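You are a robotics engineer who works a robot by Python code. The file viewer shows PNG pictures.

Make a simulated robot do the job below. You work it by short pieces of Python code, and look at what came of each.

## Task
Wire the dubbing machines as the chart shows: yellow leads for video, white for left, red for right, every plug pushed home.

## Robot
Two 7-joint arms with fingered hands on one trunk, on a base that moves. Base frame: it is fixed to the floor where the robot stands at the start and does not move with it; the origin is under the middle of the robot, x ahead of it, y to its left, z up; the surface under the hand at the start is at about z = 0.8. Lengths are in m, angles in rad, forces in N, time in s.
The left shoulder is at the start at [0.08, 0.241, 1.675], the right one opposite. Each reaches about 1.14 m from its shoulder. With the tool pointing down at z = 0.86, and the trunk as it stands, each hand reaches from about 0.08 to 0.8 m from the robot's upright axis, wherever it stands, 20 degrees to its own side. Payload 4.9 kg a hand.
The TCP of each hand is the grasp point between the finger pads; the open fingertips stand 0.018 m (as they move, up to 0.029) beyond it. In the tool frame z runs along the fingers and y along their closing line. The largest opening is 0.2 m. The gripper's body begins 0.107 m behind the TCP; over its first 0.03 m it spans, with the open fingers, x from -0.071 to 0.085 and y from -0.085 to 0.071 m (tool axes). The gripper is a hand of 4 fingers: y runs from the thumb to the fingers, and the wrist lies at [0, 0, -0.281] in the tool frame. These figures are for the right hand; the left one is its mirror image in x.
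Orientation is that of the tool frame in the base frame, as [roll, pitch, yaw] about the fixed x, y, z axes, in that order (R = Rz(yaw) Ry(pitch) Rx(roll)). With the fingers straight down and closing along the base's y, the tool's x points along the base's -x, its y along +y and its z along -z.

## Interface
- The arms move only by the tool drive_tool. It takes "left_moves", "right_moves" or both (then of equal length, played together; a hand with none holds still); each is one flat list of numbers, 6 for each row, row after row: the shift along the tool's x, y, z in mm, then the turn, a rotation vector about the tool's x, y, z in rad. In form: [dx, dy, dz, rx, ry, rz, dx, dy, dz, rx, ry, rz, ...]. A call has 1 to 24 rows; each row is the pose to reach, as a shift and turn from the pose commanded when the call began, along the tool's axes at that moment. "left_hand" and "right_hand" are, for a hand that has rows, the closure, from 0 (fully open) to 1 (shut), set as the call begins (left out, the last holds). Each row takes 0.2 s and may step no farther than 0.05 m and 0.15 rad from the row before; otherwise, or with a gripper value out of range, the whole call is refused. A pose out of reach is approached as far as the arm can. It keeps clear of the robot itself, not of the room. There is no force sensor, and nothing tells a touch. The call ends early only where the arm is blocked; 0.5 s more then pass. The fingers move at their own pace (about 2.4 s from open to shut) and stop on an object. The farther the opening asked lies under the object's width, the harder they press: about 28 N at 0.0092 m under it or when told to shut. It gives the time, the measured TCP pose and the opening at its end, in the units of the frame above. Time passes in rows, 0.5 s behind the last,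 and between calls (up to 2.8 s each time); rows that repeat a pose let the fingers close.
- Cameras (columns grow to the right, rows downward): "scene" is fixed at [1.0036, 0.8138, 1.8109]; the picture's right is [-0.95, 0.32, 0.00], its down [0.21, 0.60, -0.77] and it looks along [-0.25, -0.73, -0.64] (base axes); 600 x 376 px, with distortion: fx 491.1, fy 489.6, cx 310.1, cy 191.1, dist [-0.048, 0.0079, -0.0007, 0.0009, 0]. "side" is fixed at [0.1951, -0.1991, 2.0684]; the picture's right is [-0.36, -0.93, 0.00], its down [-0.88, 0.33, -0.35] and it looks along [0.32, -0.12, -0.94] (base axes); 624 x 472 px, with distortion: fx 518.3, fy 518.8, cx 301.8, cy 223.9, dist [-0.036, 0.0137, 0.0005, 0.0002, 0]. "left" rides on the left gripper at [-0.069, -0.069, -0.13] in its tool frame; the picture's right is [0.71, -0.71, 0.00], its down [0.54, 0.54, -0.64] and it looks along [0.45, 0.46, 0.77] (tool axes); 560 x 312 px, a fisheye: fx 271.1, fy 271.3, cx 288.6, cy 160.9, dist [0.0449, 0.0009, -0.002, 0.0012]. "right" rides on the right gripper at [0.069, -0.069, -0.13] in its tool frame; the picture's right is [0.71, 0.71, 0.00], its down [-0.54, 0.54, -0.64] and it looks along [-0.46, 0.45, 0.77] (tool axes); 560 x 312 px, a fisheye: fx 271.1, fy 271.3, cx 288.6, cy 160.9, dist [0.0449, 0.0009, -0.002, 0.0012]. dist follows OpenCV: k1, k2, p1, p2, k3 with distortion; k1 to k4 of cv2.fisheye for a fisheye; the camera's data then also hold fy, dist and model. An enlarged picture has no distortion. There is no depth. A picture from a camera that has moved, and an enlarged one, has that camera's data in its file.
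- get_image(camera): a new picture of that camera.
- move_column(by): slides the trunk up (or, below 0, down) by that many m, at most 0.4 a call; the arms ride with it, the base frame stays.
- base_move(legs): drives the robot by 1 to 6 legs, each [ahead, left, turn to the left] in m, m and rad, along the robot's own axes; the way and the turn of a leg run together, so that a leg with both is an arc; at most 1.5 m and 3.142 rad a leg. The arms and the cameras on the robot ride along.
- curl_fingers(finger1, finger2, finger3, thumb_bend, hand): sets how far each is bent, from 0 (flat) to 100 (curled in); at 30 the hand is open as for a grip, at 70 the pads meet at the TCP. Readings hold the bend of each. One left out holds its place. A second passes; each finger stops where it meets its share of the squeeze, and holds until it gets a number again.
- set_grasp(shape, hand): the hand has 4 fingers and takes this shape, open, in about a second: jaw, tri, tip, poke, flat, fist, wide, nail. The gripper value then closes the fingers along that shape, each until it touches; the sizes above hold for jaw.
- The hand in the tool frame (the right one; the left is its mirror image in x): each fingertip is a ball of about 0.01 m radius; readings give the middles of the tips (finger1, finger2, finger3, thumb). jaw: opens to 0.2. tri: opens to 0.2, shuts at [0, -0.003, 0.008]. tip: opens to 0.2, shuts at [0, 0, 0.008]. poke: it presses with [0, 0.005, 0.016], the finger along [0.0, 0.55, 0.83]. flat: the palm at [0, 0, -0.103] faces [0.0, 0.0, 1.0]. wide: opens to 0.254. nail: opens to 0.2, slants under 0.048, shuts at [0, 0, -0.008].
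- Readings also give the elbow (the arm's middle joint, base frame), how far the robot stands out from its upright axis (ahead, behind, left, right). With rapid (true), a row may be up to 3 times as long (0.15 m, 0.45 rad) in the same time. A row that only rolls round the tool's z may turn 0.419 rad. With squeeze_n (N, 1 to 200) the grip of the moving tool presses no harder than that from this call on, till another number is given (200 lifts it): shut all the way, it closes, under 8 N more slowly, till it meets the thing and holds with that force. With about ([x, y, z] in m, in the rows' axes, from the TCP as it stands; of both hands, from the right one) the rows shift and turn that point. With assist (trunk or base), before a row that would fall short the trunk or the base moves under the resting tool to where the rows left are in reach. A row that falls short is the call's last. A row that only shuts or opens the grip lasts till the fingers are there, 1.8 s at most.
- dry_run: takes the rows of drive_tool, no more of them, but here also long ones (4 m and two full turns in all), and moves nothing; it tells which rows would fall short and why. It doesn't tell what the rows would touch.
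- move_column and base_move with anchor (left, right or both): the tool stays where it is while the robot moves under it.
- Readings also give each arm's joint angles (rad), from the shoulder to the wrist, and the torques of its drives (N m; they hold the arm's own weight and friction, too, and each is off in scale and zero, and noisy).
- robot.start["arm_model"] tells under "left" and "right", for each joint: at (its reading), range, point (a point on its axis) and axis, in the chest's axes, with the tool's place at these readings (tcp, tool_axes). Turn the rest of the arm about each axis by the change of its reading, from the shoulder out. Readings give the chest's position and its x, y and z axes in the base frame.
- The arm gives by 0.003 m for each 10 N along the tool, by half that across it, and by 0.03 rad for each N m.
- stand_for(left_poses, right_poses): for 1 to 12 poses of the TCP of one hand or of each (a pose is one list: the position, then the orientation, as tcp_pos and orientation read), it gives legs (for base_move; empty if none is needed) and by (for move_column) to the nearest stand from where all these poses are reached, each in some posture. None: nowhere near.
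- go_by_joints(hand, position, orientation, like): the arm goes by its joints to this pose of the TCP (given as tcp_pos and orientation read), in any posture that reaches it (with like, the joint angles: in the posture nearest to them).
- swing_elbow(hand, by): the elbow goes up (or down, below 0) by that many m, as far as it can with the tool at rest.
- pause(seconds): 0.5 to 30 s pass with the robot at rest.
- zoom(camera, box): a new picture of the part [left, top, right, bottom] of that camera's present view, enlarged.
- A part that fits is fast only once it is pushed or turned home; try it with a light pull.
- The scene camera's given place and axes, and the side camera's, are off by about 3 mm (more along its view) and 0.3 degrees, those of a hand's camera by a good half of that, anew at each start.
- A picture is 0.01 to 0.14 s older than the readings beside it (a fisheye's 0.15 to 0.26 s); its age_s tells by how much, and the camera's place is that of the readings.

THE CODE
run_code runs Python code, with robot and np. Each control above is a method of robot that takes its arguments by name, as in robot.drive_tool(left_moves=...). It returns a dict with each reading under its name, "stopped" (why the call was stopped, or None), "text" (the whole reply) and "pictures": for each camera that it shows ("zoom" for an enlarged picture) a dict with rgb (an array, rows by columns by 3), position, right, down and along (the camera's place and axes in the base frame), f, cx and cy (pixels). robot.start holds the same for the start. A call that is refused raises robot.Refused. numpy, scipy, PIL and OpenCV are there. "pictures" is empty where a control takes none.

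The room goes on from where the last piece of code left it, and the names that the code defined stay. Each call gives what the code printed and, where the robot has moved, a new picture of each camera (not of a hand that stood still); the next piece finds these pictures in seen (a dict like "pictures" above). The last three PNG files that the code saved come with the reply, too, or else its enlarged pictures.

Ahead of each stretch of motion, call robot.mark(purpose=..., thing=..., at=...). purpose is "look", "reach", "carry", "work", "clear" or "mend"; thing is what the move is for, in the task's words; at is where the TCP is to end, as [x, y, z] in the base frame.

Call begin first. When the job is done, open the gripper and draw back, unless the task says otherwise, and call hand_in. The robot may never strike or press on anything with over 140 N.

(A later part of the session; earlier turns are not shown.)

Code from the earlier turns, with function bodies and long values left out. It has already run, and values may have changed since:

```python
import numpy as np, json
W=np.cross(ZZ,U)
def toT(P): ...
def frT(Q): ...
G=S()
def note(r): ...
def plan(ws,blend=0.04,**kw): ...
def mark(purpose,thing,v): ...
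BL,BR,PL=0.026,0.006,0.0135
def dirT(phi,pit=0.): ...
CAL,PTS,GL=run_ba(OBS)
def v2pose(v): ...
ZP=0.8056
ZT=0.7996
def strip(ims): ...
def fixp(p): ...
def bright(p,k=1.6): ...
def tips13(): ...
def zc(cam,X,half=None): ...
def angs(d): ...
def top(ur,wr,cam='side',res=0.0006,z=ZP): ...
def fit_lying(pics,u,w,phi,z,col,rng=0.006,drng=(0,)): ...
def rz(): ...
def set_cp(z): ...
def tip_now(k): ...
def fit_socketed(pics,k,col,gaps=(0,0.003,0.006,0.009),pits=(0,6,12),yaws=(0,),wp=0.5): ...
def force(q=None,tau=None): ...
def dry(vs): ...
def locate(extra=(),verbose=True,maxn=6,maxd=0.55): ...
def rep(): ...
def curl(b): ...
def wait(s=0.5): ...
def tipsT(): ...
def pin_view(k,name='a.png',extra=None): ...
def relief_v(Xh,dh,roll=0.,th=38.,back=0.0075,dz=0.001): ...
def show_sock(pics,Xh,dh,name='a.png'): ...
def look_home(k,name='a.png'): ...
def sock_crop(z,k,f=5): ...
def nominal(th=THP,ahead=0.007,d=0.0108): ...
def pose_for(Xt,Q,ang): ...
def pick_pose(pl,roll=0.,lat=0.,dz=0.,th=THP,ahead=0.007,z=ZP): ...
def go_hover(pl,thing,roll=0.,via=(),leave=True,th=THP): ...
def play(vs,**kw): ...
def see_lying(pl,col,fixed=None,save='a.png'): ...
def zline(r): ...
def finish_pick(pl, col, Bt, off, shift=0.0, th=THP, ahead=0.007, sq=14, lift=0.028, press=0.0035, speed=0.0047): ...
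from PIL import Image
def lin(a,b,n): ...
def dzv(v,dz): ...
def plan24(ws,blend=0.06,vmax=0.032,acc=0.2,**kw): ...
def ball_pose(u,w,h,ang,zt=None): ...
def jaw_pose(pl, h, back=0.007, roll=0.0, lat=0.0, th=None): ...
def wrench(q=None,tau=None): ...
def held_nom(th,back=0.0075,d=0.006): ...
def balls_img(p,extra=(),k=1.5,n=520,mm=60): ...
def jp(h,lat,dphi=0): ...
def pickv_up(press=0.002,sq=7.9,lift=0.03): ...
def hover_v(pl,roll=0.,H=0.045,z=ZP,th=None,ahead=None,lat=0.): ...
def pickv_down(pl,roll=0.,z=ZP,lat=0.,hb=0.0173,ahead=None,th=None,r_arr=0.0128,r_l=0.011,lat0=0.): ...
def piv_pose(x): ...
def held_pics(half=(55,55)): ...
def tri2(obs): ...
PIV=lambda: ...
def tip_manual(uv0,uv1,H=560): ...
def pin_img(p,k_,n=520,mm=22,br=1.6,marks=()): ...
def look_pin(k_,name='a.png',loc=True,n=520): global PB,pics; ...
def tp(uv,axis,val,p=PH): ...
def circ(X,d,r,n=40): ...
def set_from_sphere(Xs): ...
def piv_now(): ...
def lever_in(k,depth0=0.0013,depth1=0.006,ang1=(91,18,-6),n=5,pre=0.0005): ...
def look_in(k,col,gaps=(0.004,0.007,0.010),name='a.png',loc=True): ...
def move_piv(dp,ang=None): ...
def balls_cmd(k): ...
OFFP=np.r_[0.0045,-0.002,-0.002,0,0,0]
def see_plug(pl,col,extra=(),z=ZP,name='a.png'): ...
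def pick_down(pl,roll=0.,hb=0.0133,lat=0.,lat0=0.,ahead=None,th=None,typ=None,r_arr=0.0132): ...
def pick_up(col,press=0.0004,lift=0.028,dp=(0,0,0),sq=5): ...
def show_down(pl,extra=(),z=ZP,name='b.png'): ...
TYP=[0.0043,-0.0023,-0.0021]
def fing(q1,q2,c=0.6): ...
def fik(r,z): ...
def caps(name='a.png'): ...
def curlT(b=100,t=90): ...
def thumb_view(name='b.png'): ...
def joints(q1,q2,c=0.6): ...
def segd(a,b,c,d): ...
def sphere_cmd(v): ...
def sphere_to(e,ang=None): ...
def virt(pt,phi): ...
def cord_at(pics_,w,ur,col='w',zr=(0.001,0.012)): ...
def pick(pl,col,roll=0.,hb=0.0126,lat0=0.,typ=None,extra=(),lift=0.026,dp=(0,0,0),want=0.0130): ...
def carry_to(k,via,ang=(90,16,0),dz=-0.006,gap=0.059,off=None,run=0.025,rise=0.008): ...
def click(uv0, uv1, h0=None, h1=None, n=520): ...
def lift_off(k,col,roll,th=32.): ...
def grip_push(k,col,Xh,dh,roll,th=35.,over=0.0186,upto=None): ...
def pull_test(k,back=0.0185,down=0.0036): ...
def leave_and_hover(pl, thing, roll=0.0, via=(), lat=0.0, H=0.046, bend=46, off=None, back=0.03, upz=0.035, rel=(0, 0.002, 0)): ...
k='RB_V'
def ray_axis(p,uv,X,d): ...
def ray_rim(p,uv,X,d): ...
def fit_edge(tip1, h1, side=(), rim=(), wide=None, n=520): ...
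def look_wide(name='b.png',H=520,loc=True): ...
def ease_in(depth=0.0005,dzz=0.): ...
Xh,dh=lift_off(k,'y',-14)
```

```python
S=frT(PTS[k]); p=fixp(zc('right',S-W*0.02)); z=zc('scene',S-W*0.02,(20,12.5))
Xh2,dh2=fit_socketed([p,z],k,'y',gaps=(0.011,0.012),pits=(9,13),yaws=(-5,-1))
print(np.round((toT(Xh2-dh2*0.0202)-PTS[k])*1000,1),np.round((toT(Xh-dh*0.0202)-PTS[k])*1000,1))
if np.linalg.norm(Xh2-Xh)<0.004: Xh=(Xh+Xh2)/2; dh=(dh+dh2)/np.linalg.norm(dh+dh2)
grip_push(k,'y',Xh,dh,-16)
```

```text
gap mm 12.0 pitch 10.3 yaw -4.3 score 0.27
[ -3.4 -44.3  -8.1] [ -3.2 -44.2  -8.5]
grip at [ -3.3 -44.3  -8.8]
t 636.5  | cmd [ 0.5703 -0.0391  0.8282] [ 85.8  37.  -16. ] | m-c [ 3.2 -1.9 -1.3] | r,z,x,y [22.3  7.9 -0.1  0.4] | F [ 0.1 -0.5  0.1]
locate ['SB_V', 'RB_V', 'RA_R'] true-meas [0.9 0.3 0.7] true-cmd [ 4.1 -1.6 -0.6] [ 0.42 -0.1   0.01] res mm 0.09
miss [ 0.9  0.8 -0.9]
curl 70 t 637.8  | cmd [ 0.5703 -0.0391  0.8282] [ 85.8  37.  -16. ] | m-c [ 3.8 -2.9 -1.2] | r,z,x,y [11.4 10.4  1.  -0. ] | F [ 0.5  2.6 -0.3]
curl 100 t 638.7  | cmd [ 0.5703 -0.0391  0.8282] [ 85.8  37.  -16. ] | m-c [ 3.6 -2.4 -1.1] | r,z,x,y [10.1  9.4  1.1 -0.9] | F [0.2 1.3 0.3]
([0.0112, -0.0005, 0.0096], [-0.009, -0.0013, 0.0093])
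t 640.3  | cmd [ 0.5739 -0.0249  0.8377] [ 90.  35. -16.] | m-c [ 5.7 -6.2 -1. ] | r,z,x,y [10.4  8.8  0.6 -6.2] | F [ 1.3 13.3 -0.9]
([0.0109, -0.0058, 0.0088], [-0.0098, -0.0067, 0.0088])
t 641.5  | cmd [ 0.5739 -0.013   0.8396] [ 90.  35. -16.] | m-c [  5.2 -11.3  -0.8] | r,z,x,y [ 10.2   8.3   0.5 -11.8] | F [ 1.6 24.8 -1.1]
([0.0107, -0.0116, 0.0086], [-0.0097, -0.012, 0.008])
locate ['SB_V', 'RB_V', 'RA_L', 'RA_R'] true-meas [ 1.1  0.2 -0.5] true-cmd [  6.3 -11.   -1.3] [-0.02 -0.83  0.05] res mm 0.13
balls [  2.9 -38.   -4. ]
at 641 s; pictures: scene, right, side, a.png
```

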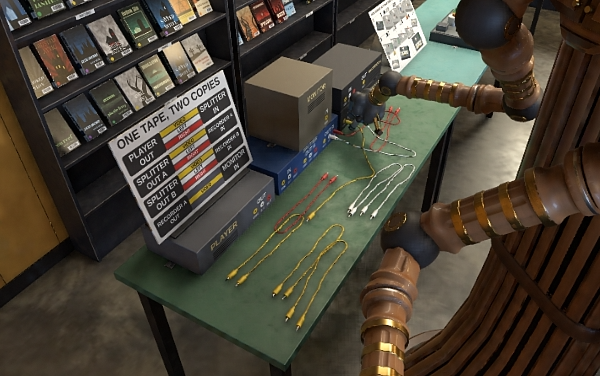

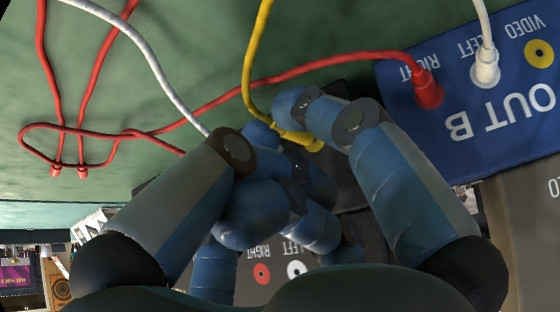

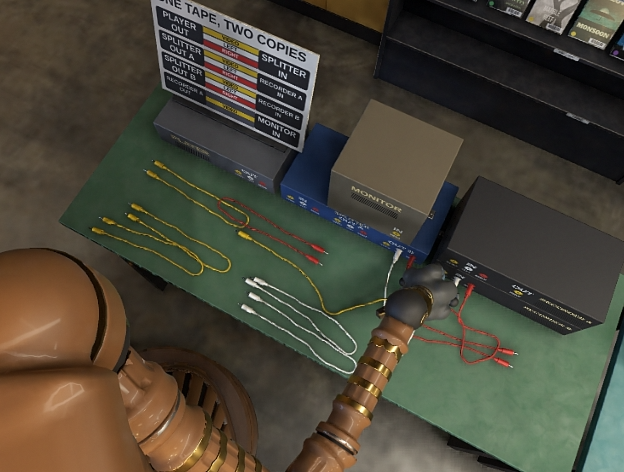

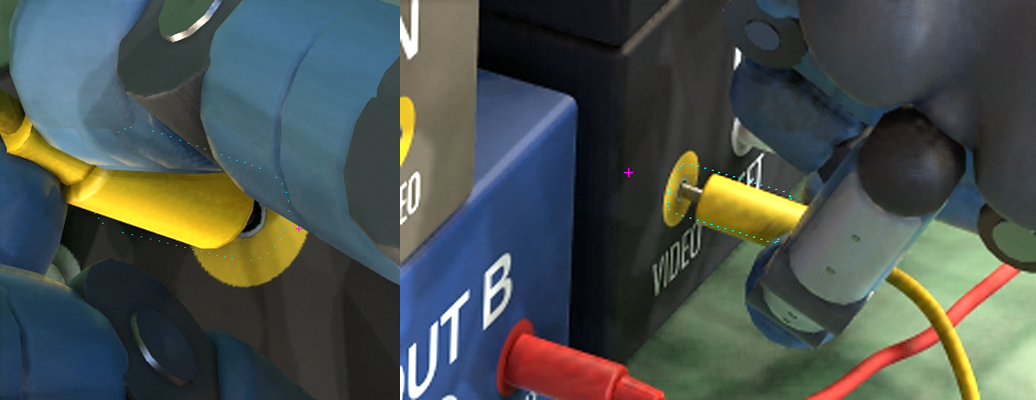

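```python
a=G.c.copy(); a[:3]+=[-0.0024,-0.001,0.0035]
play(lin(G.c,a,3)); print(tips13())
look_home(k); print('balls',np.round((np.mean(tipsT(),0)+[0,0,ZT]-PTS[k])*1000,1))
```

```text
t 642.5  | cmd [ 0.5715 -0.014   0.8431] [ 90.  35. -16.] | m-c [ 5.9 -6.5 -1.8] | r,z,x,y [10.2  9.   0.4 -9. ] | F [ 0.1 14.7  1.2]
([0.0107, -0.0093, 0.0094], [-0.0098, -0.0088, 0.0087])
locate ['SB_V', 'RB_V', 'RA_L', 'RA_R'] true-meas [ 0.   0.  -0.1] true-cmd [ 5.9 -6.5 -1.9] [ 0.11 -0.53  0.04] res mm 0.1
balls [  0.  -31.7  -0.3]
at 642 s; pictures: scene, right, side, a.png
```

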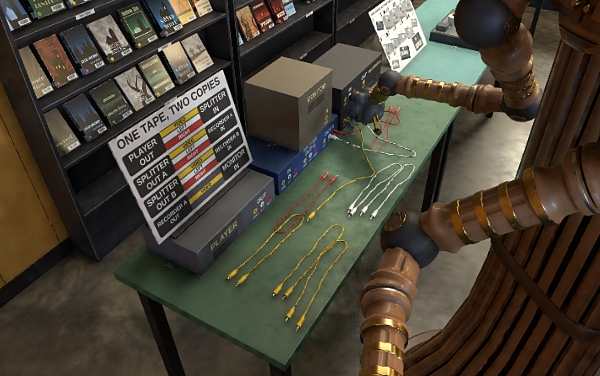

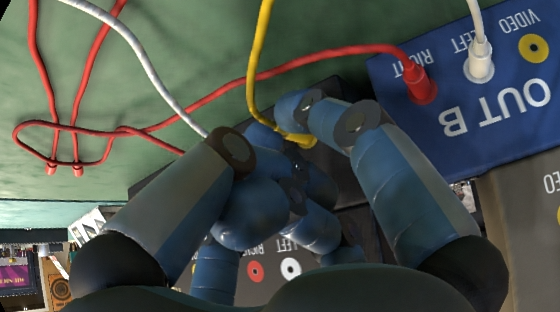

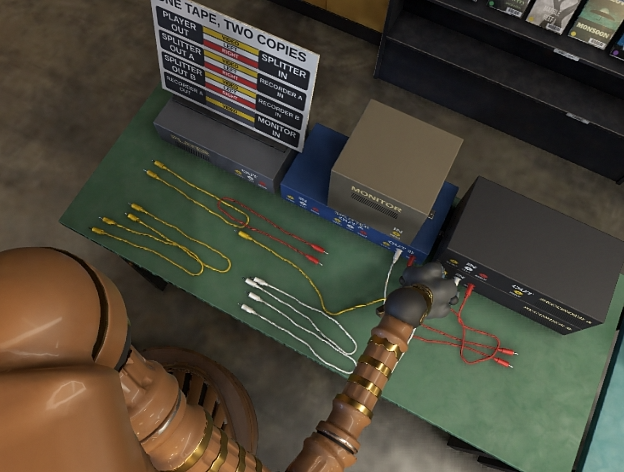

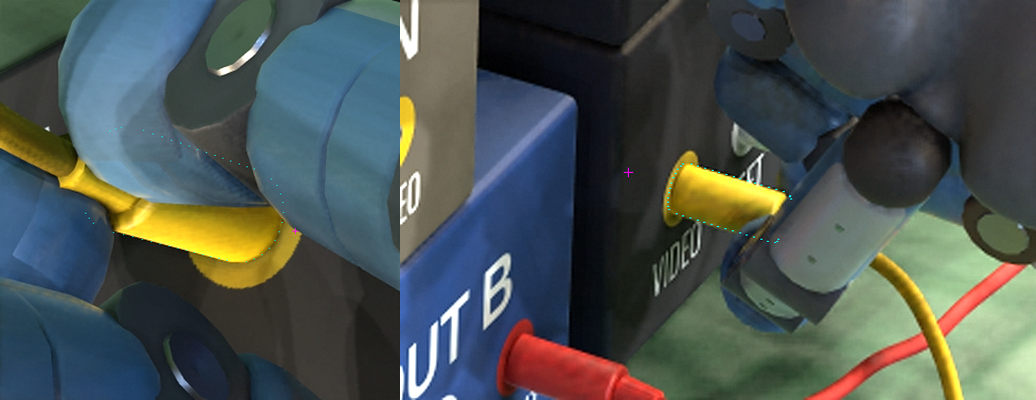

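```python
def pull_test(k,w=-0.0355):
    a=G.atp(w,-0.0007); a[0]+=0.0002
    mark('work',G.thing+', light pull',a); play(lin(G.c,a,4)); print(tips13())
    S=frT(PTS[k]); locate(verbose=False); p=fixp(zc('right',S-W*0.01,(25,25))); z=zc('scene',S-W*0.008,(10,6.27))
    show_sock([p,z],S-W*BL/2,W,'a.png')
def grip_push(k,col,Xh,dh,roll,th=35.,over=0.0186):
    off=G.t-G.c; off[3:]=0; G.off=off
    rv=relief_v(Xh,dh,roll,th=th-angs(dh)[1]+2,back=0.0072,dz=-0.0005); v=rv-off; print('grip at',np.round((rv[:3]-PTS[k])*1000,1))
    mark('reach',G.thing+', grip for the push',v); play(plan([dzv(v,0.008),dzv(v,-0.0006)],blend=0.005,vmax=0.01))
    locate(); e=rv[:3]-G.t[:3]; print('miss',np.round(e*1000,1))
    if np.abs(e).max()>0.0015: v=G.c.copy(); v[:3]+=e*0.7; play([v]); locate()
    G.off=np.r_[0.5*((G.t-G.c)[:3]+off[:3]),0,0,0]
    curl(70); curl(100); print(tips13())
    at=lambda w,z,u=0.:np.r_[PTS[k]+[u,w,z],90,th,roll]-G.off
    du=-0.001+0.0001*roll
    w0=(rv[:3]-PTS[k])[1]; a=at(w0+0.001,0.0); b=at(-0.037,0.001,du*0.2); c=at(-0.0305,0.0028,du*0.5); G.atp=at
    mark('work',G.thing+', push home',at(-over,0.0055,du))
    play(lin(G.c,a,2)+lin(a,b,2)+lin(b,c,2)); print(tips13())
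    locate(); bl=np.mean(tipsT(),0)+[0,0,ZT]-PTS[k]; print('balls',np.round(bl*1000,1))
    if force()[1]>18: print('STOP'); look_home(k); return False
    cor=np.r_[-np.clip(bl[0],-0.002,0.002)*0.7,0,-np.clip(bl[2],-0.002,0.002)*0.7,0,0,0]
    d=at(-0.0245,0.0043,du*0.8)+cor; e=at(-over,0.0055,du)+cor
    play(lin(G.c,d,2)+lin(d,e,2)); print(tips13())
    look_home(k); bl=np.mean(tipsT(),0)+[0,0,ZT]-PTS[k]; print('balls',np.round(bl*1000,1)); G.bl=bl
    return bl[1]>-0.0335 and 10<force()[1]<21
pull_test(k)
top((-0.1,0.62),(-0.34,0.02),res=0.0007).save('b.png')
def find_plug(u,w,ph,col,rng=0.012,dph=(-10,0,10),cams=('side','scene')):
    X=frT([u,w,ZP]); ps=[zc(c,X,(26,19.7) if c=='side' else (25,15.7)) for c in cams]
    best=max((fit_lying(ps,u+a,w+b,ph+c,ZP,col,0.006) for a in (-rng/2,rng/2) for b in (-rng/2,rng/2) for c in dph),key=lambda t:t[1])
    print(np.round(best[0],4),round(float(best[1]),2)); return best[0]
```

```text
t 643.7  | cmd [ 0.5741 -0.0299  0.8359] [ 90.  35. -16.] | m-c [ 3.7  0.4 -0.1] | r,z,x,y [10.8  9.   0.3 -1.6] | F [-0.8 -1.6 -2.1]
([0.0112, -0.0014, 0.0092], [-0.0105, -0.0018, 0.0087])
at 644 s; pictures: scene, right, side, a.png, b.png
```

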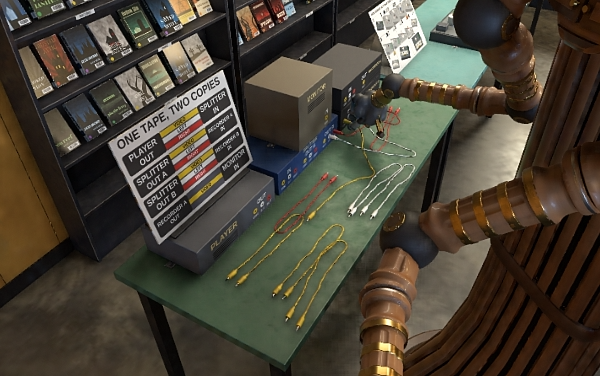

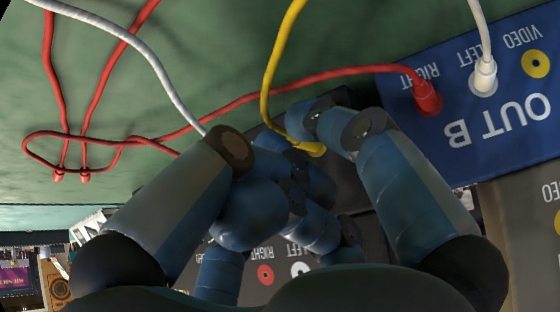

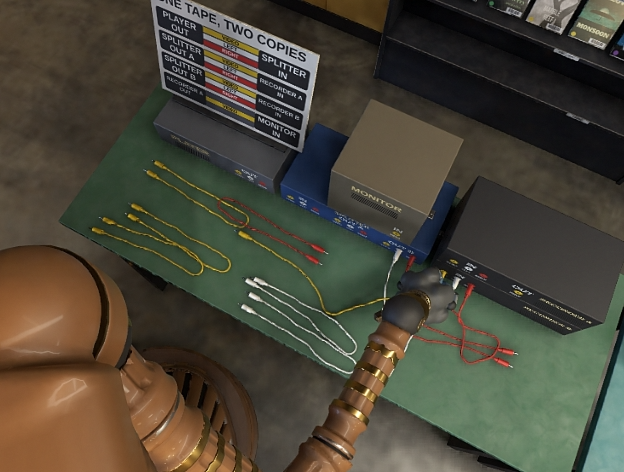

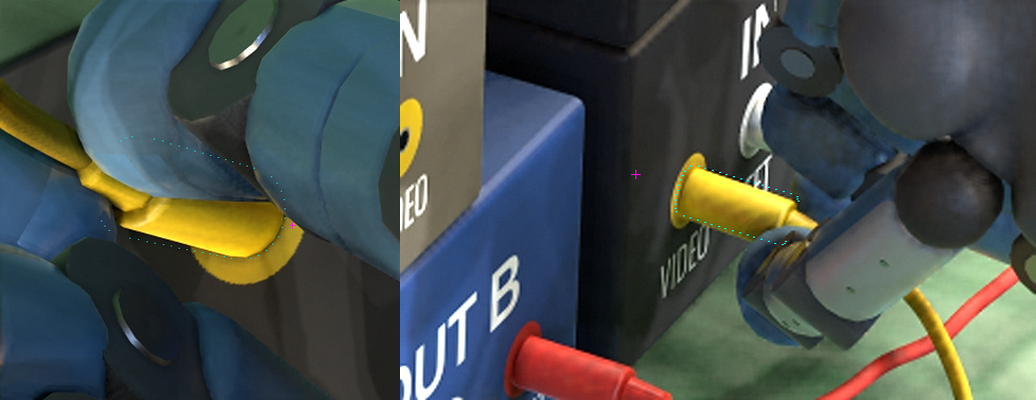

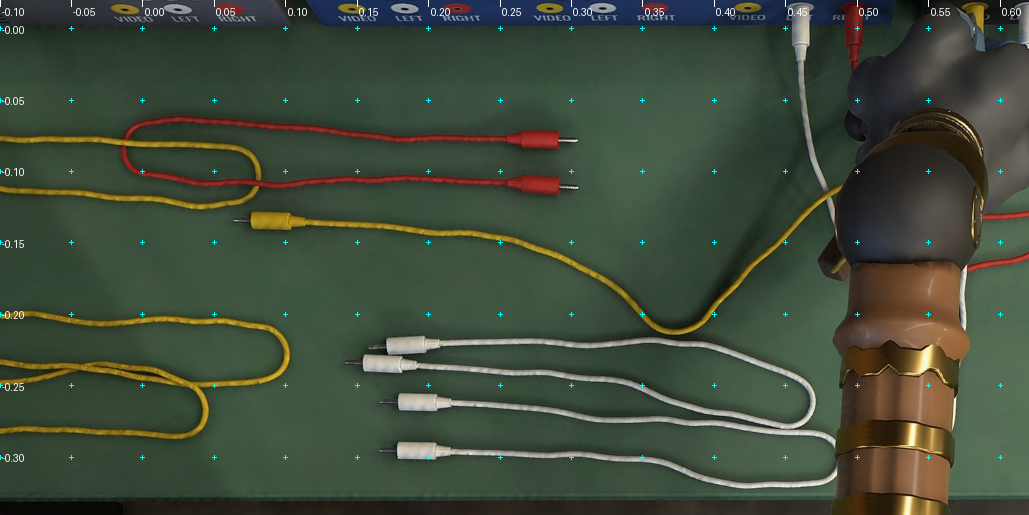

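```python
G.used.add('RB_V')
pl=find_plug(0.089,-0.1345,177,'y')
_curl=curl
def curl(b,**kw):
    r=robot.curl_fingers(hand='right',finger1=b,finger3=b,**kw); note(r); print('curl',b,end=' '); rep(); return r
def leave_and_hover(pl,thing,roll=0.,via=(),lat=0.,H=0.046,bend=46,off=None,back=0.03,upz=0.035,rel=(0,0.002,0),side=0.,**kw):
    # let go of the seated plug, draw back, go to the next lying plug
    off=OFFP if off is None else off
    up=G.c.copy(); up[:3]+=[side,-back,upz]
    mark('clear',G.thing,up)
    v=G.c.copy(); v[:3]+=rel; play([v],squeeze_n=4); curl(bend,**kw)
    play(plan([up]))
    set_cp(0.); G.thing=thing
    h=hover_v(pl,roll,H=H,lat=lat)-off
    vs=plan24([np.array(x,float) for x in via]+[h],blend=0.08,vmax=0.046,acc=0.35); print(len(vs),'rows')
    if not dry(vs): return False
    mark('reach',thing,h); play(vs,squeeze_n=200)
    if rz()[0]<0.11-0.0025*(bend-30)-0.003: wait(0.5)
    print(G.r['right_fingertips'],G.r['right_joint angles']); return True
if leave_and_hover(pl,'yellow lead, second plug',via=[[0.42,-0.15,0.90,112,15,-3],[0.18,-0.145,0.875,165,3,0]],rel=(0.0005,0.0015,0.001)):
    pl=see_plug(pl,'y')
def check_seated(ks,name='b.png'):
    S=frT(np.mean([PTS[q] for q in ks],0)); z=zc('scene',S-W*0.012,(14,8.8)); sd=zc('side',S-W*0.015,(22,16.6))
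    strip([Image.fromarray(bright(q,1.6)['rgb']).resize((int(q['rgb'].shape[1]*400/q['rgb'].shape[0]),400),Image.LANCZOS) for q in (z,sd)]).save(name)
check_seated(['RB_V','RB_L','RB_R'])
```

```text
[  0.0899  -0.1342 178.0855] 0.72
t 644.3  | cmd [ 0.5746 -0.0284  0.8369] [ 90.  35. -16.] | m-c [ 3.7 -0.5 -1.9] | r,z,x,y [10.8  9.   0.3 -1.6] | F [ 1.5  0.  -1.6]
curl 46 t 645.6  | cmd [ 0.5746 -0.0284  0.8369] [ 90.  35. -16.] | m-c [ 4.9 -1.5 -1.1] | r,z,x,y [15.8  9.4  0.3 -0.6] | F [ 0.1 -0.3  0.4]
t 646.9  | cmd [ 0.5741 -0.0599  0.8709] [ 90.  35. -16.] | m-c [ 4.6 -1.1 -2.3] | r,z,x,y [20.7  8.4  1.3  0.3] | F [0.1 0.1 0.2]
16 rows
every row is in reach
t 650.6  | cmd [ 0.1058 -0.1329  0.8383] [178.1   2.    0. ] | m-c [ 3.4 -2.3 -2.2] | r,z,x,y [70.5  8.   0.  -0.2] | F [0.1 0.3 1. ]
[[0.0705, -0.0003, 0.0079], [0.0003, -0.0247, -0.0722], [-0.0705, 0.0, 0.0082], [0.0003, 0.0233, -0.024]] [-0.953, -0.812, 1.033, 2.108, 0.688, -1.571, -0.569]
locate ['SI_L', 'SI_R', 'P_R', 'P_L', 'P_V'] true-meas [ 0.5 -1.  -0.5] true-cmd [ 3.9 -3.3 -2.7] [ 0.1   0.02 -0.04] res mm 0.17
hand cam [  0.0898  -0.1341 178.15  ] 0.83 vs given [-0.1  0.1  0.1]
two cams [ 0.0901 -0.1342  0.8056] [178.9   2. ] [(np.float32(0.78), np.float32(0.58)), (np.float32(0.66), np.float32(0.15))]
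at 651 s; pictures: scene, right, side, a.png, b.png
```

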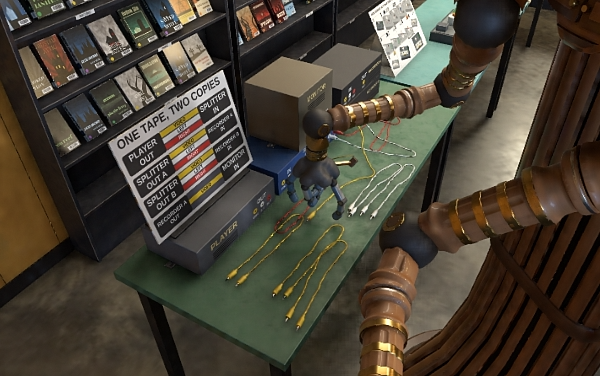

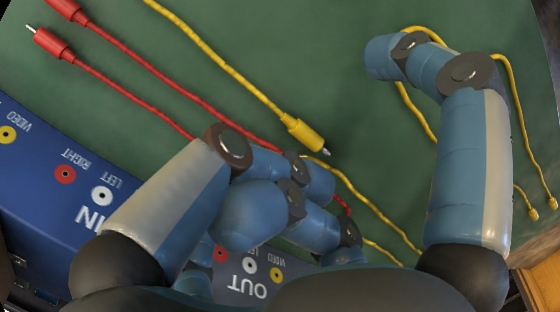

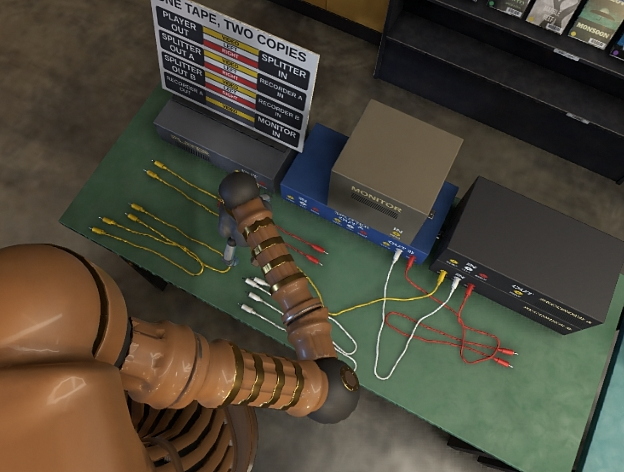

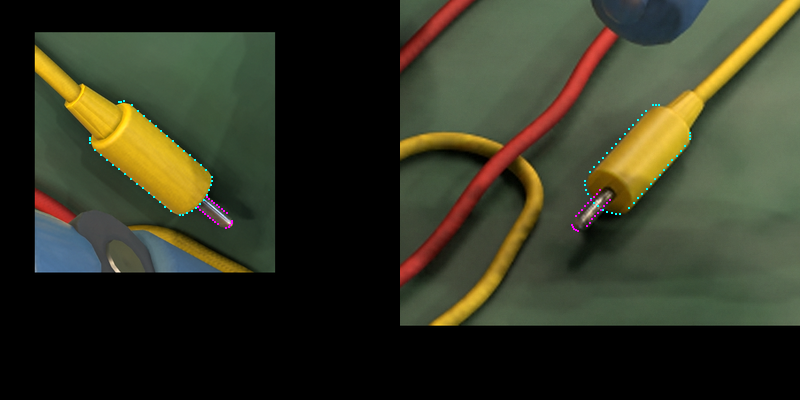

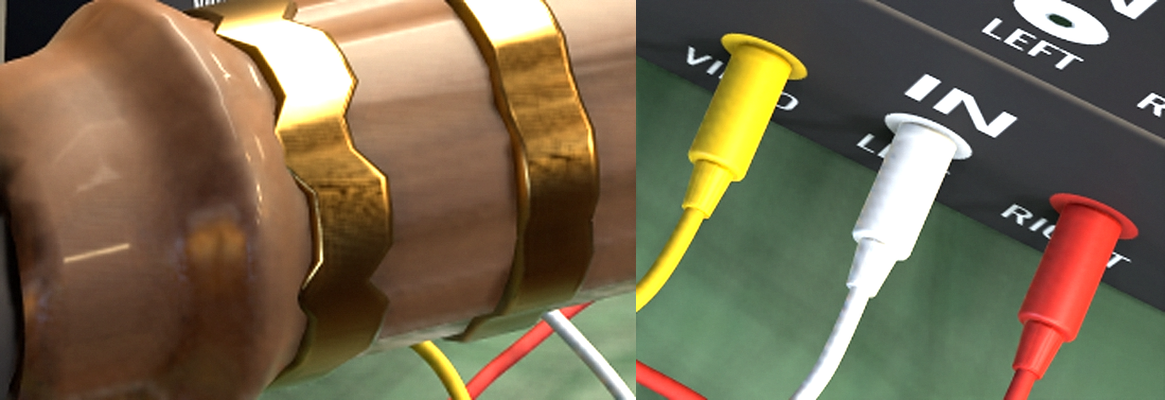

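```python
def pick(pl,col,roll=0.,hb=0.0126,lat0=0.,typ=None,extra=(),lift=0.026,dp=(0,0,0),want=0.0128):
    f0=force()[2]
    pick_down(pl,roll=roll,hb=hb,lat0=lat0,typ=TYP if typ is None else typ)
    locate(extra=extra); b=np.mean(tipsT(),0); rf=G.tR.T@(frT([pl[0],pl[1],ZP])-dirT(pl[2])*0.013-G.tP)
    fin=b[2]+(rz()[1]+0.0105); press=float(np.clip(fin-want,-0.0005,0.002))
    if force()[2]<-2: press=min(press,0.0002)
    print('balls z %.1f final %.1f press %.1f rear face'%(b[2]*1000,fin*1000,press*1000),np.round(rf*1000,1))
    if rz()[0]>0.0145 or not(0.0055<rf[1]<0.0105): print('STOP'); show_down(pl); return False
    P_=dzv(G.c,-press); play([P_],squeeze_n=5); curl(100)
    Lf=dzv(P_,lift); Lf[:3]+=dp; mark('carry',G.thing,Lf)
    play([P_+(Lf-P_)*x for x in (0.1,0.3,0.55,0.8,1)]); print(G.r['right_fingertips'])
    G.xm=rz()[2]; G.zp=rz()[1]+0.0075
    G.x=np.array([-0.4,-5,0,0,0]); G.Xt,G.dt=piv_pose(G.x)
    return rz()[0]>0.0097
k='SB_V'; OFFR=np.r_[0.0047,-0.0016,-0.0018,0,0,0]
if pick(pl,'y',typ=[0.0046,-0.0027,-0.0019]):
    if carry_to(k,[[0.16,-0.11,0.862,142,4,0],[0.27,-0.105,0.87,102,7,0],[0.38,-0.135,0.865,86,12,-6],[0.428,-0.135,0.853,88,15,-11]],ang=(90,16,-14),dz=-0.006):
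        look_wide(); look_pin(k,loc=False); tip_now(k)
else: look_wide()
```

```text
t 651.2  | cmd [ 0.1061 -0.1317  0.8357] [178.1   2.    0. ] | m-c [ 2.6 -3.1 -3.1] | r,z,x,y [70.5  8.   0.  -0.2] | F [0.3 0.2 0.9]
curl 100 t 652.5  | cmd [ 0.1061 -0.1317  0.8357] [178.1   2.    0. ] | m-c [ 2.9 -3.2 -3. ] | r,z,x,y [53.2  6.9 -0.8 -0.2] | F [0.2 0.2 0.1]
t 654.4  | cmd [ 0.1061 -0.1317  0.8217] [178.1   2.    0. ] | m-c [ 3.6 -1.6 -2.5] | r,z,x,y [24.4 -3.8  0.6 -0.2] | F [ 0.   0.1 -0.5]
t 657.2  | cmd [ 0.1061 -0.1317  0.8049] [178.1   2.    0. ] | m-c [ 3.9 -1.4 -2.2] | r,z,x,y [11.  -9.8  0.2 -0.6] | F [-0.1  0.4 -0.2]
locate ['SI_L', 'SI_R', 'P_L'] true-meas [-0.2 -1.   0.2] true-cmd [ 3.7 -2.5 -2. ] [-0.23  0.08 -0.25] res mm 0.15
balls z 13.1 final 13.8 press 1.0 rear face [ 0.6  7.1 -2.4]
t 657.9  | cmd [ 0.1061 -0.1317  0.8039] [178.1   2.    0. ] | m-c [ 4.2 -2.1 -1.7] | r,z,x,y [ 11.  -11.2  -0.2  -0.4] | F [0.3 0.  0.7]
curl 100 t 658.8  | cmd [ 0.1061 -0.1317  0.8039] [178.1   2.    0. ] | m-c [ 4.5 -2.2 -1.3] | r,z,x,y [10.  -9.9 -0.1 -0.2] | F [-0.3 -0.  -0.8]
t 660.3  | cmd [ 0.1061 -0.1317  0.8299] [178.1   2.    0. ] | m-c [ 5.9 -1.2 -2.4] | r,z,x,y [ 9.9 -8.8  0.1 -0.2] | F [-0.  -0.1  0.9]
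[[0.0099, -0.0004, -0.0097], [-0.0002, -0.0191, -0.0737], [-0.0098, 0.0001, -0.0079], [-0.0006, 0.0242, -0.027]]
22 rows
every row is in reach
t 665.2  | cmd [ 0.4191 -0.0531  0.8301] [ 90.  16. -14.] | m-c [ 3.5 -1.8 -1.3] | r,z,x,y [ 9.7 -8.1 -0.2  0.5] | F [ 0.5  0.7 -0.7]
([0.0095, 0.0005, -0.009], [-0.0099, 0.0005, -0.0072]) [-0.414, -0.677, 1.187, 1.934, 0.323, -1.401, 0.19]
locate ['SA_L', 'SA_V', 'SB_V'] true-meas [ 1.3 -0.  -0.2] true-cmd [ 4.8 -1.8 -1.5] [-0.04  0.02 -0.35] res mm 0.08
tip-socket mm [ -2.1 -12.5   3.1] [92.7 10.7]
at 665 s; pictures: scene, right, side, b.png, a.png
```

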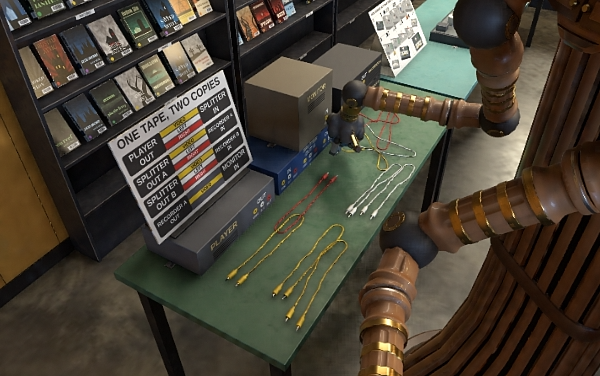

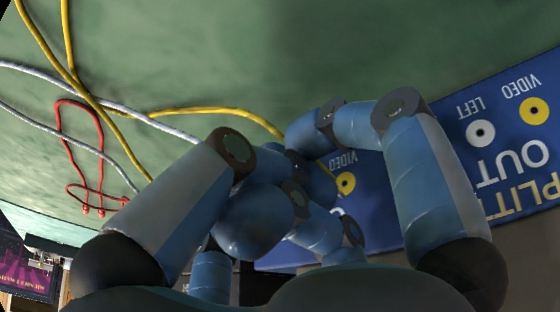

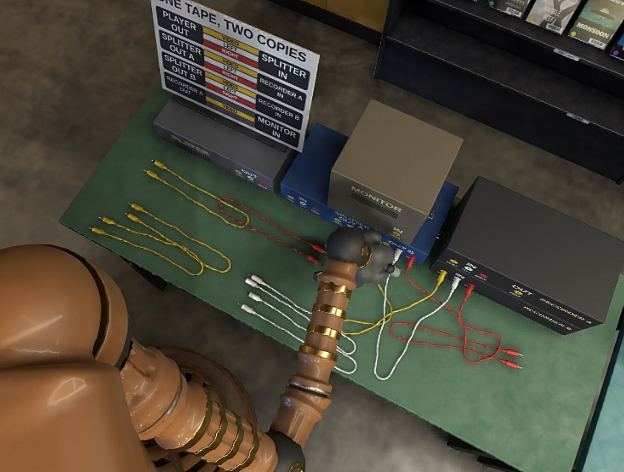

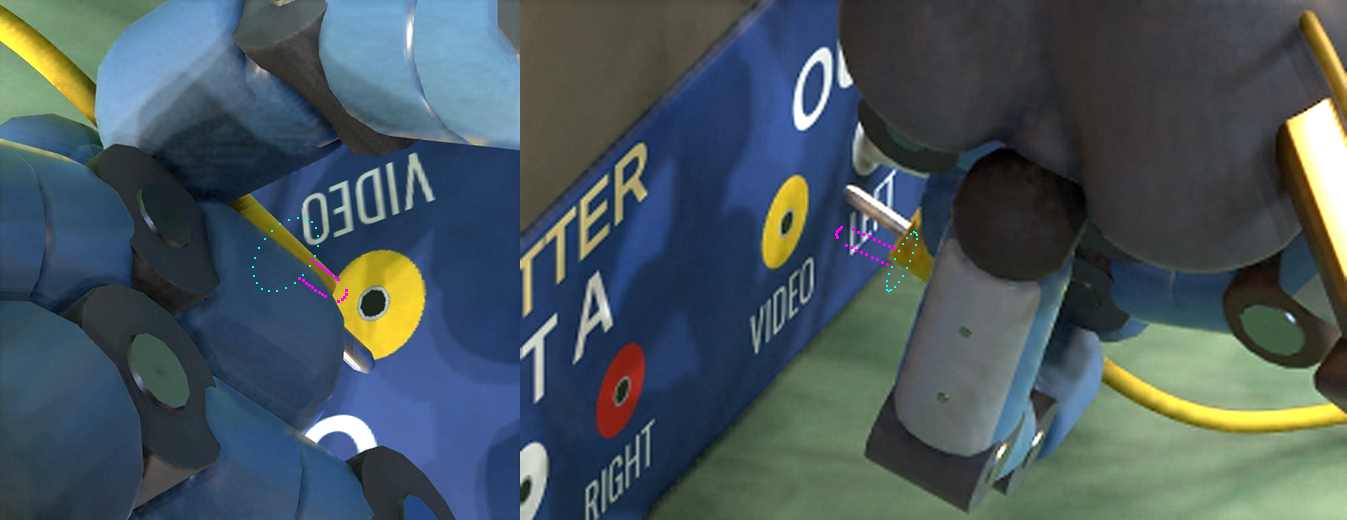

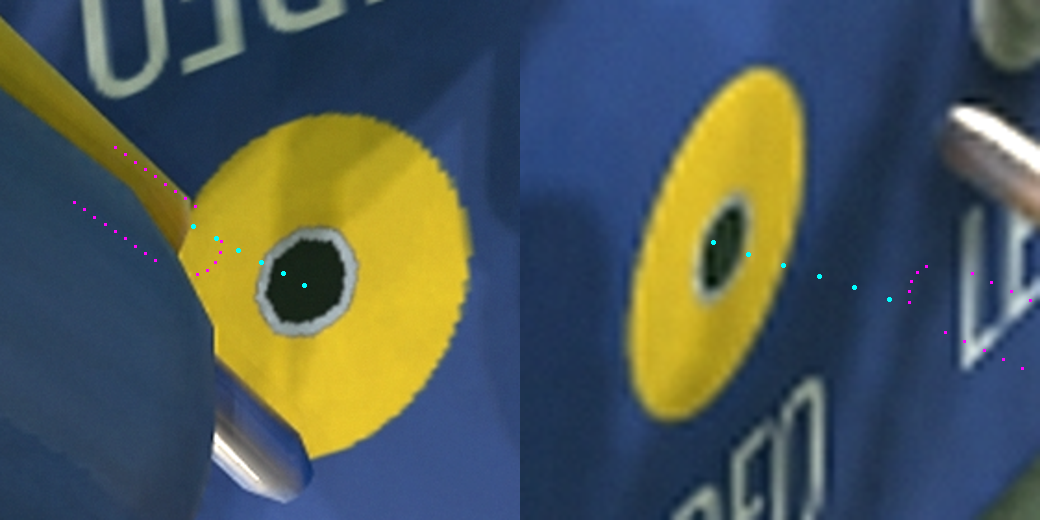

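```python
Xs=click((278,467),(970,137),(307,281),(723,247))
def piv_cmd(v): 
    P,R=v2pose(v+G.off); return toT(P+R@PIV())-PTS[k]
v=sphere_to([0.0,-0.012,0.004],[88,14,-20]); print(np.round(v,4),np.round(piv_cmd(v)*1000,1),np.round(piv_now()*1000,1))
if piv_cmd(v)[2]>-0.021 and piv_cmd(v)[1]<-0.052:
    mark('carry',G.thing,v); play(plan([v],vmax=0.006,wmax=0.08))
    look_wide(); look_pin(k,loc=False); tip_now(k)
```

```text
res mm [-0.02  0.03 -0.01  0.03]
sphere-socket [ -7.5 -17.7  16.9] slide,pitch,yaw [ 1.5 13.8  2.2] world [100.4  28.2]
[  0.4271  -0.0486   0.8196  88.      14.     -20.    ] [  8.  -54.7 -16.3] [  0.1 -59.2  -5.7]
t 666.6  | cmd [ 0.4271 -0.0486  0.8196] [ 88.  14. -20.] | m-c [ 4.6 -1.6 -1.1] | r,z,x,y [ 9.7 -8.1 -0.2  0.5] | F [0.5 0.  0.1]
locate ['SA_L', 'SB_V'] true-meas [-0.5 -0.3  0.1] true-cmd [ 4.1 -1.9 -1. ] [-0.01  0.25  0.19] res mm 0.07
tip-socket mm [ -0.9 -10.8   5.5] [100.4  25.4]
at 667 s; pictures: scene, right, side, b.png, a.png
```

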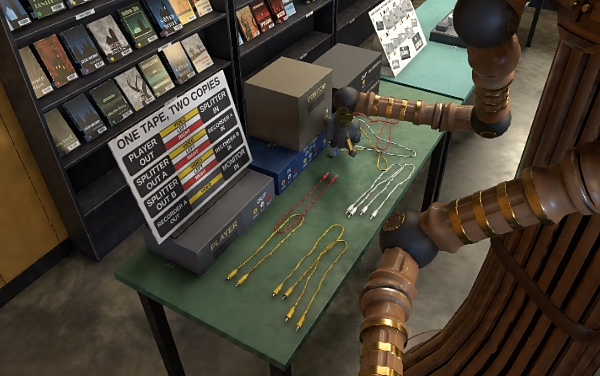

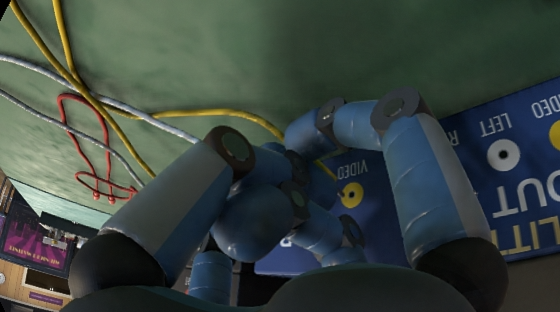

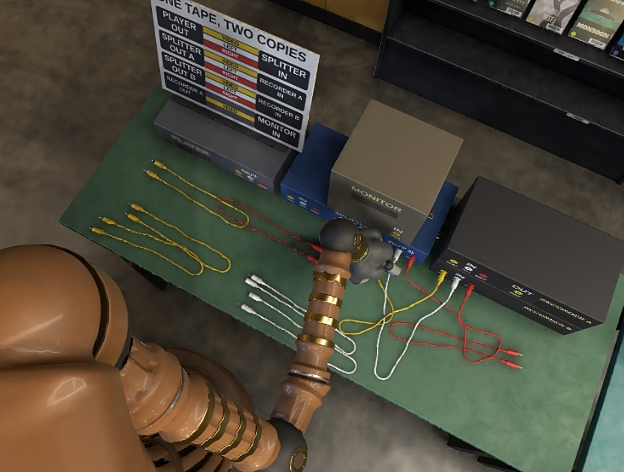

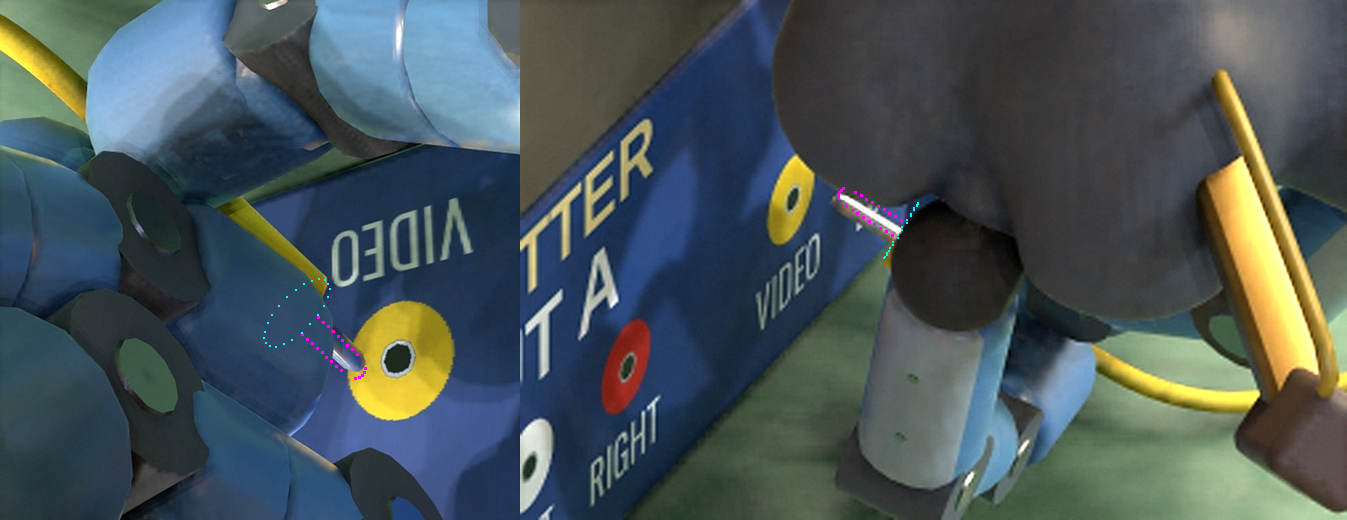

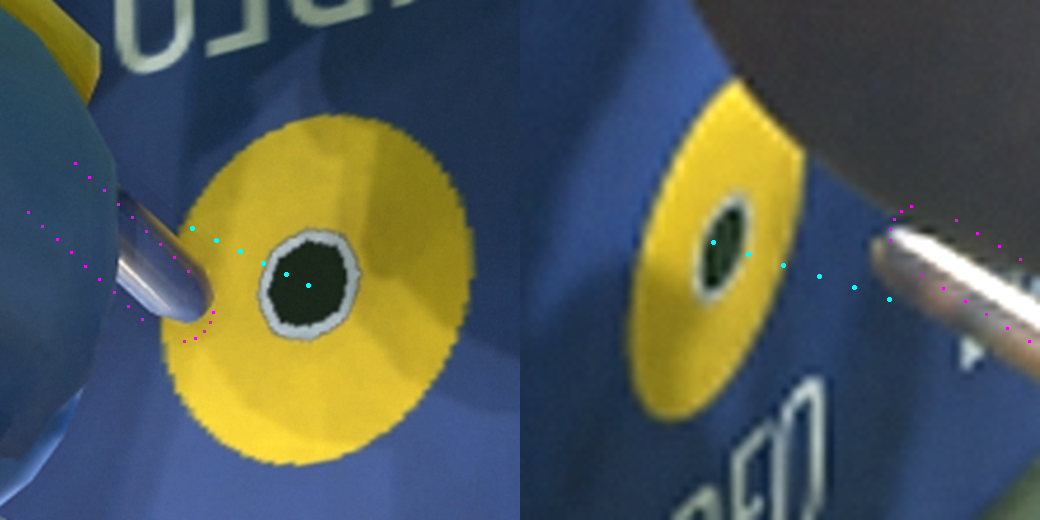

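```python
def room(v):
    # least gap of the hand's body and finger joints from the panel plane, and lowest finger point over the table
    P,R=v2pose(v+G.off); a=np.linspace(0,2*np.pi,72)
    pts=np.vstack([np.c_[0.071*np.cos(a),0.071*np.sin(a),np.full(72,-0.107)],[[s*0.0115,0.046,-0.05] for s in(1,-1)],[[s*0.079,0.0115,-0.048] for s in(1,-1)],[[s*0.040,t*0.0115,-0.0115] for s in(1,-1) for t in(1,-1)]])
    T=toT(P+pts@R.T); return np.round([(0.0045-T[:,1].max())*1000,(T[:,2].min()-ZT)*1000],1)
Xs=click((181,292),(902,257),(309,284),(723,247))
for ang in ([88,14,-20],[82,16,-20],[82,18,-18],[80,17,-20]):
    v=sphere_to([0,0.0,0],ang); print(ang,np.round(piv_cmd(v)*1000,1),room(v))
v=sphere_to([0.0,-0.0045,0.0],[82,17,-19]); print(np.round(piv_cmd(v)*1000,1),room(v))
if room(v)[0]>5 and piv_cmd(v)[2]>-0.0225:
    mark('carry',G.thing,v); play(plan([v],vmax=0.005,wmax=0.06))
    look_wide(); look_pin(k,loc=False); tip_now(k)
```

```text
res mm [ 0.23 -0.3   0.15 -0.31]
sphere-socket [  0.4 -10.1   3. ] slide,pitch,yaw [ 2.5 10.5  1.8] world [98.7 22.5]
[88, 14, -20] [  6.8 -44.7 -18.7] [ 1.  10.3]
[82, 16, -20] [  2.7 -44.5 -20.2] [0.5 8.4]
[82, 18, -18] [  2.6 -43.7 -21.9] [4.4 7.6]
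[80, 17, -20] [  1.5 -44.2 -20.9] [0.7 7.5]
[  2.7 -48.6 -21. ] [6.9 8. ]
t 667.8  | cmd [ 0.4226 -0.0424  0.8143] [ 82.  17. -19.] | m-c [ 3.6 -1.3 -0.5] | r,z,x,y [ 9.7 -8.1 -0.2  0.5] | F [-0.2  0.8  0.1]
locate ['SA_L', 'SB_V'] true-meas [ 1.5 -0.9 -0.3] true-cmd [ 5.1 -2.2 -0.8] [ 0.26 -0.06 -0.3 ] res mm 0.16
tip-socket mm [ 0.7 -3.2  0.6] [93.8 25.1]
at 668 s; pictures: scene, right, side, b.png, a.png
```

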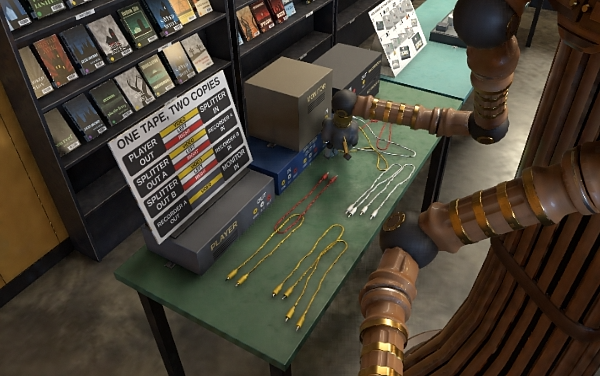

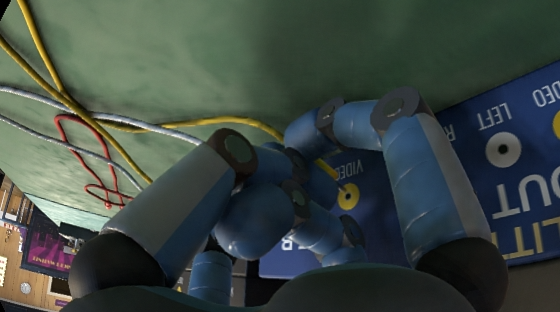

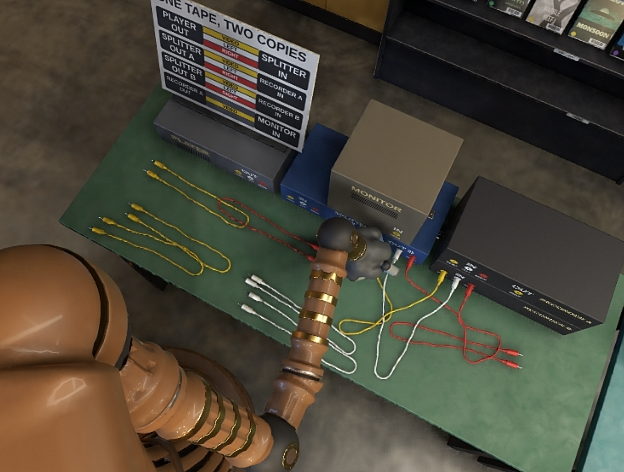

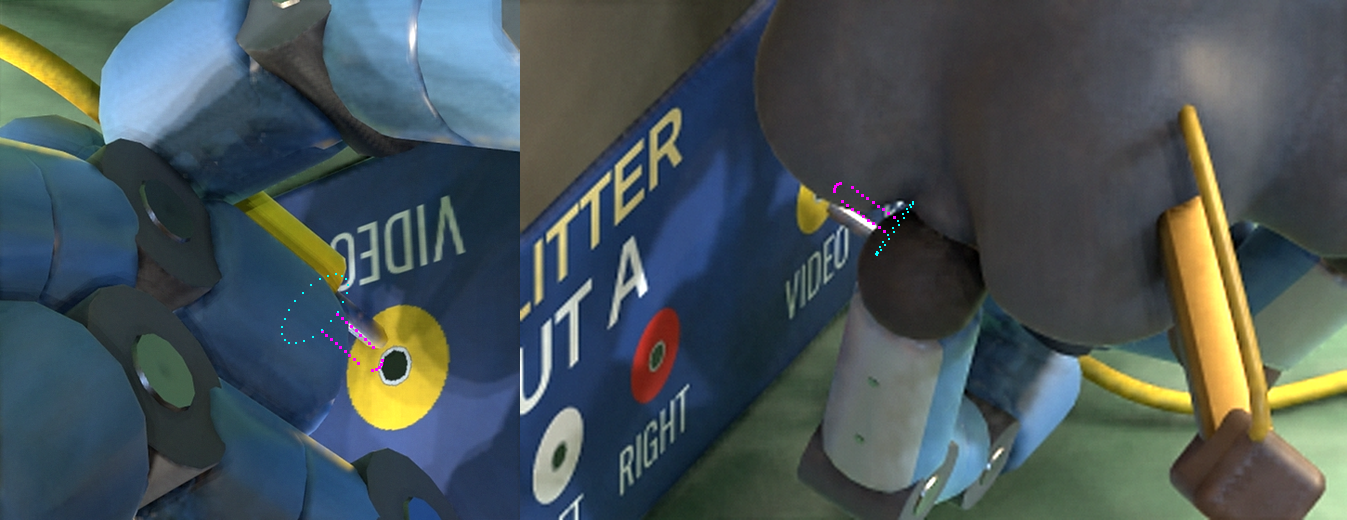

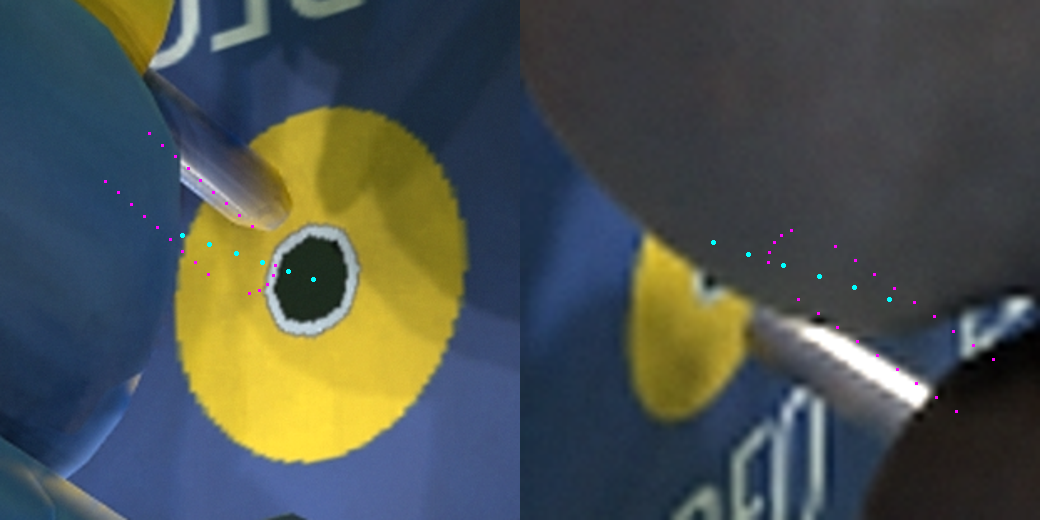

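```python
Xs=click((260,199),(775,325),(312,279),(723,247)); e=G.e_s
v=G.c.copy(); v[:3]+=[-e[0]*0.8,-0.0032-e[1],-e[2]*0.7]; print(np.round(piv_cmd(v)*1000,1),room(v))
mark('carry',G.thing,v); play([(G.c+v)/2,v])
look_pin(k); tip_now(k)
```

```text
res mm [ 0.13 -0.16  0.1  -0.16]
sphere-socket [ 0.6 -2.9 -3.9] slide,pitch,yaw [2.7 6.  3.8] world [93.9 20.2]
[  3.3 -49.2 -18.1] [ 7.  10.6]
t 668.5  | cmd [ 0.4221 -0.0428  0.817 ] [ 82.  17. -19.] | m-c [ 3.7 -1.1 -0.2] | r,z,x,y [ 9.7 -7.8 -0.2  0.4] | F [-0.1 -0.1  0.1]
locate ['SA_L', 'SB_V', 'RO_V'] true-meas [ 1.  -0.3 -2. ] true-cmd [ 4.6 -1.4 -2.2] [ 0.35 -0.09 -0.25] res mm 0.11
tip-socket mm [-0.5 -0.9 -2.1] [94.  20.2]
at 669 s; pictures: scene, side, a.png
```

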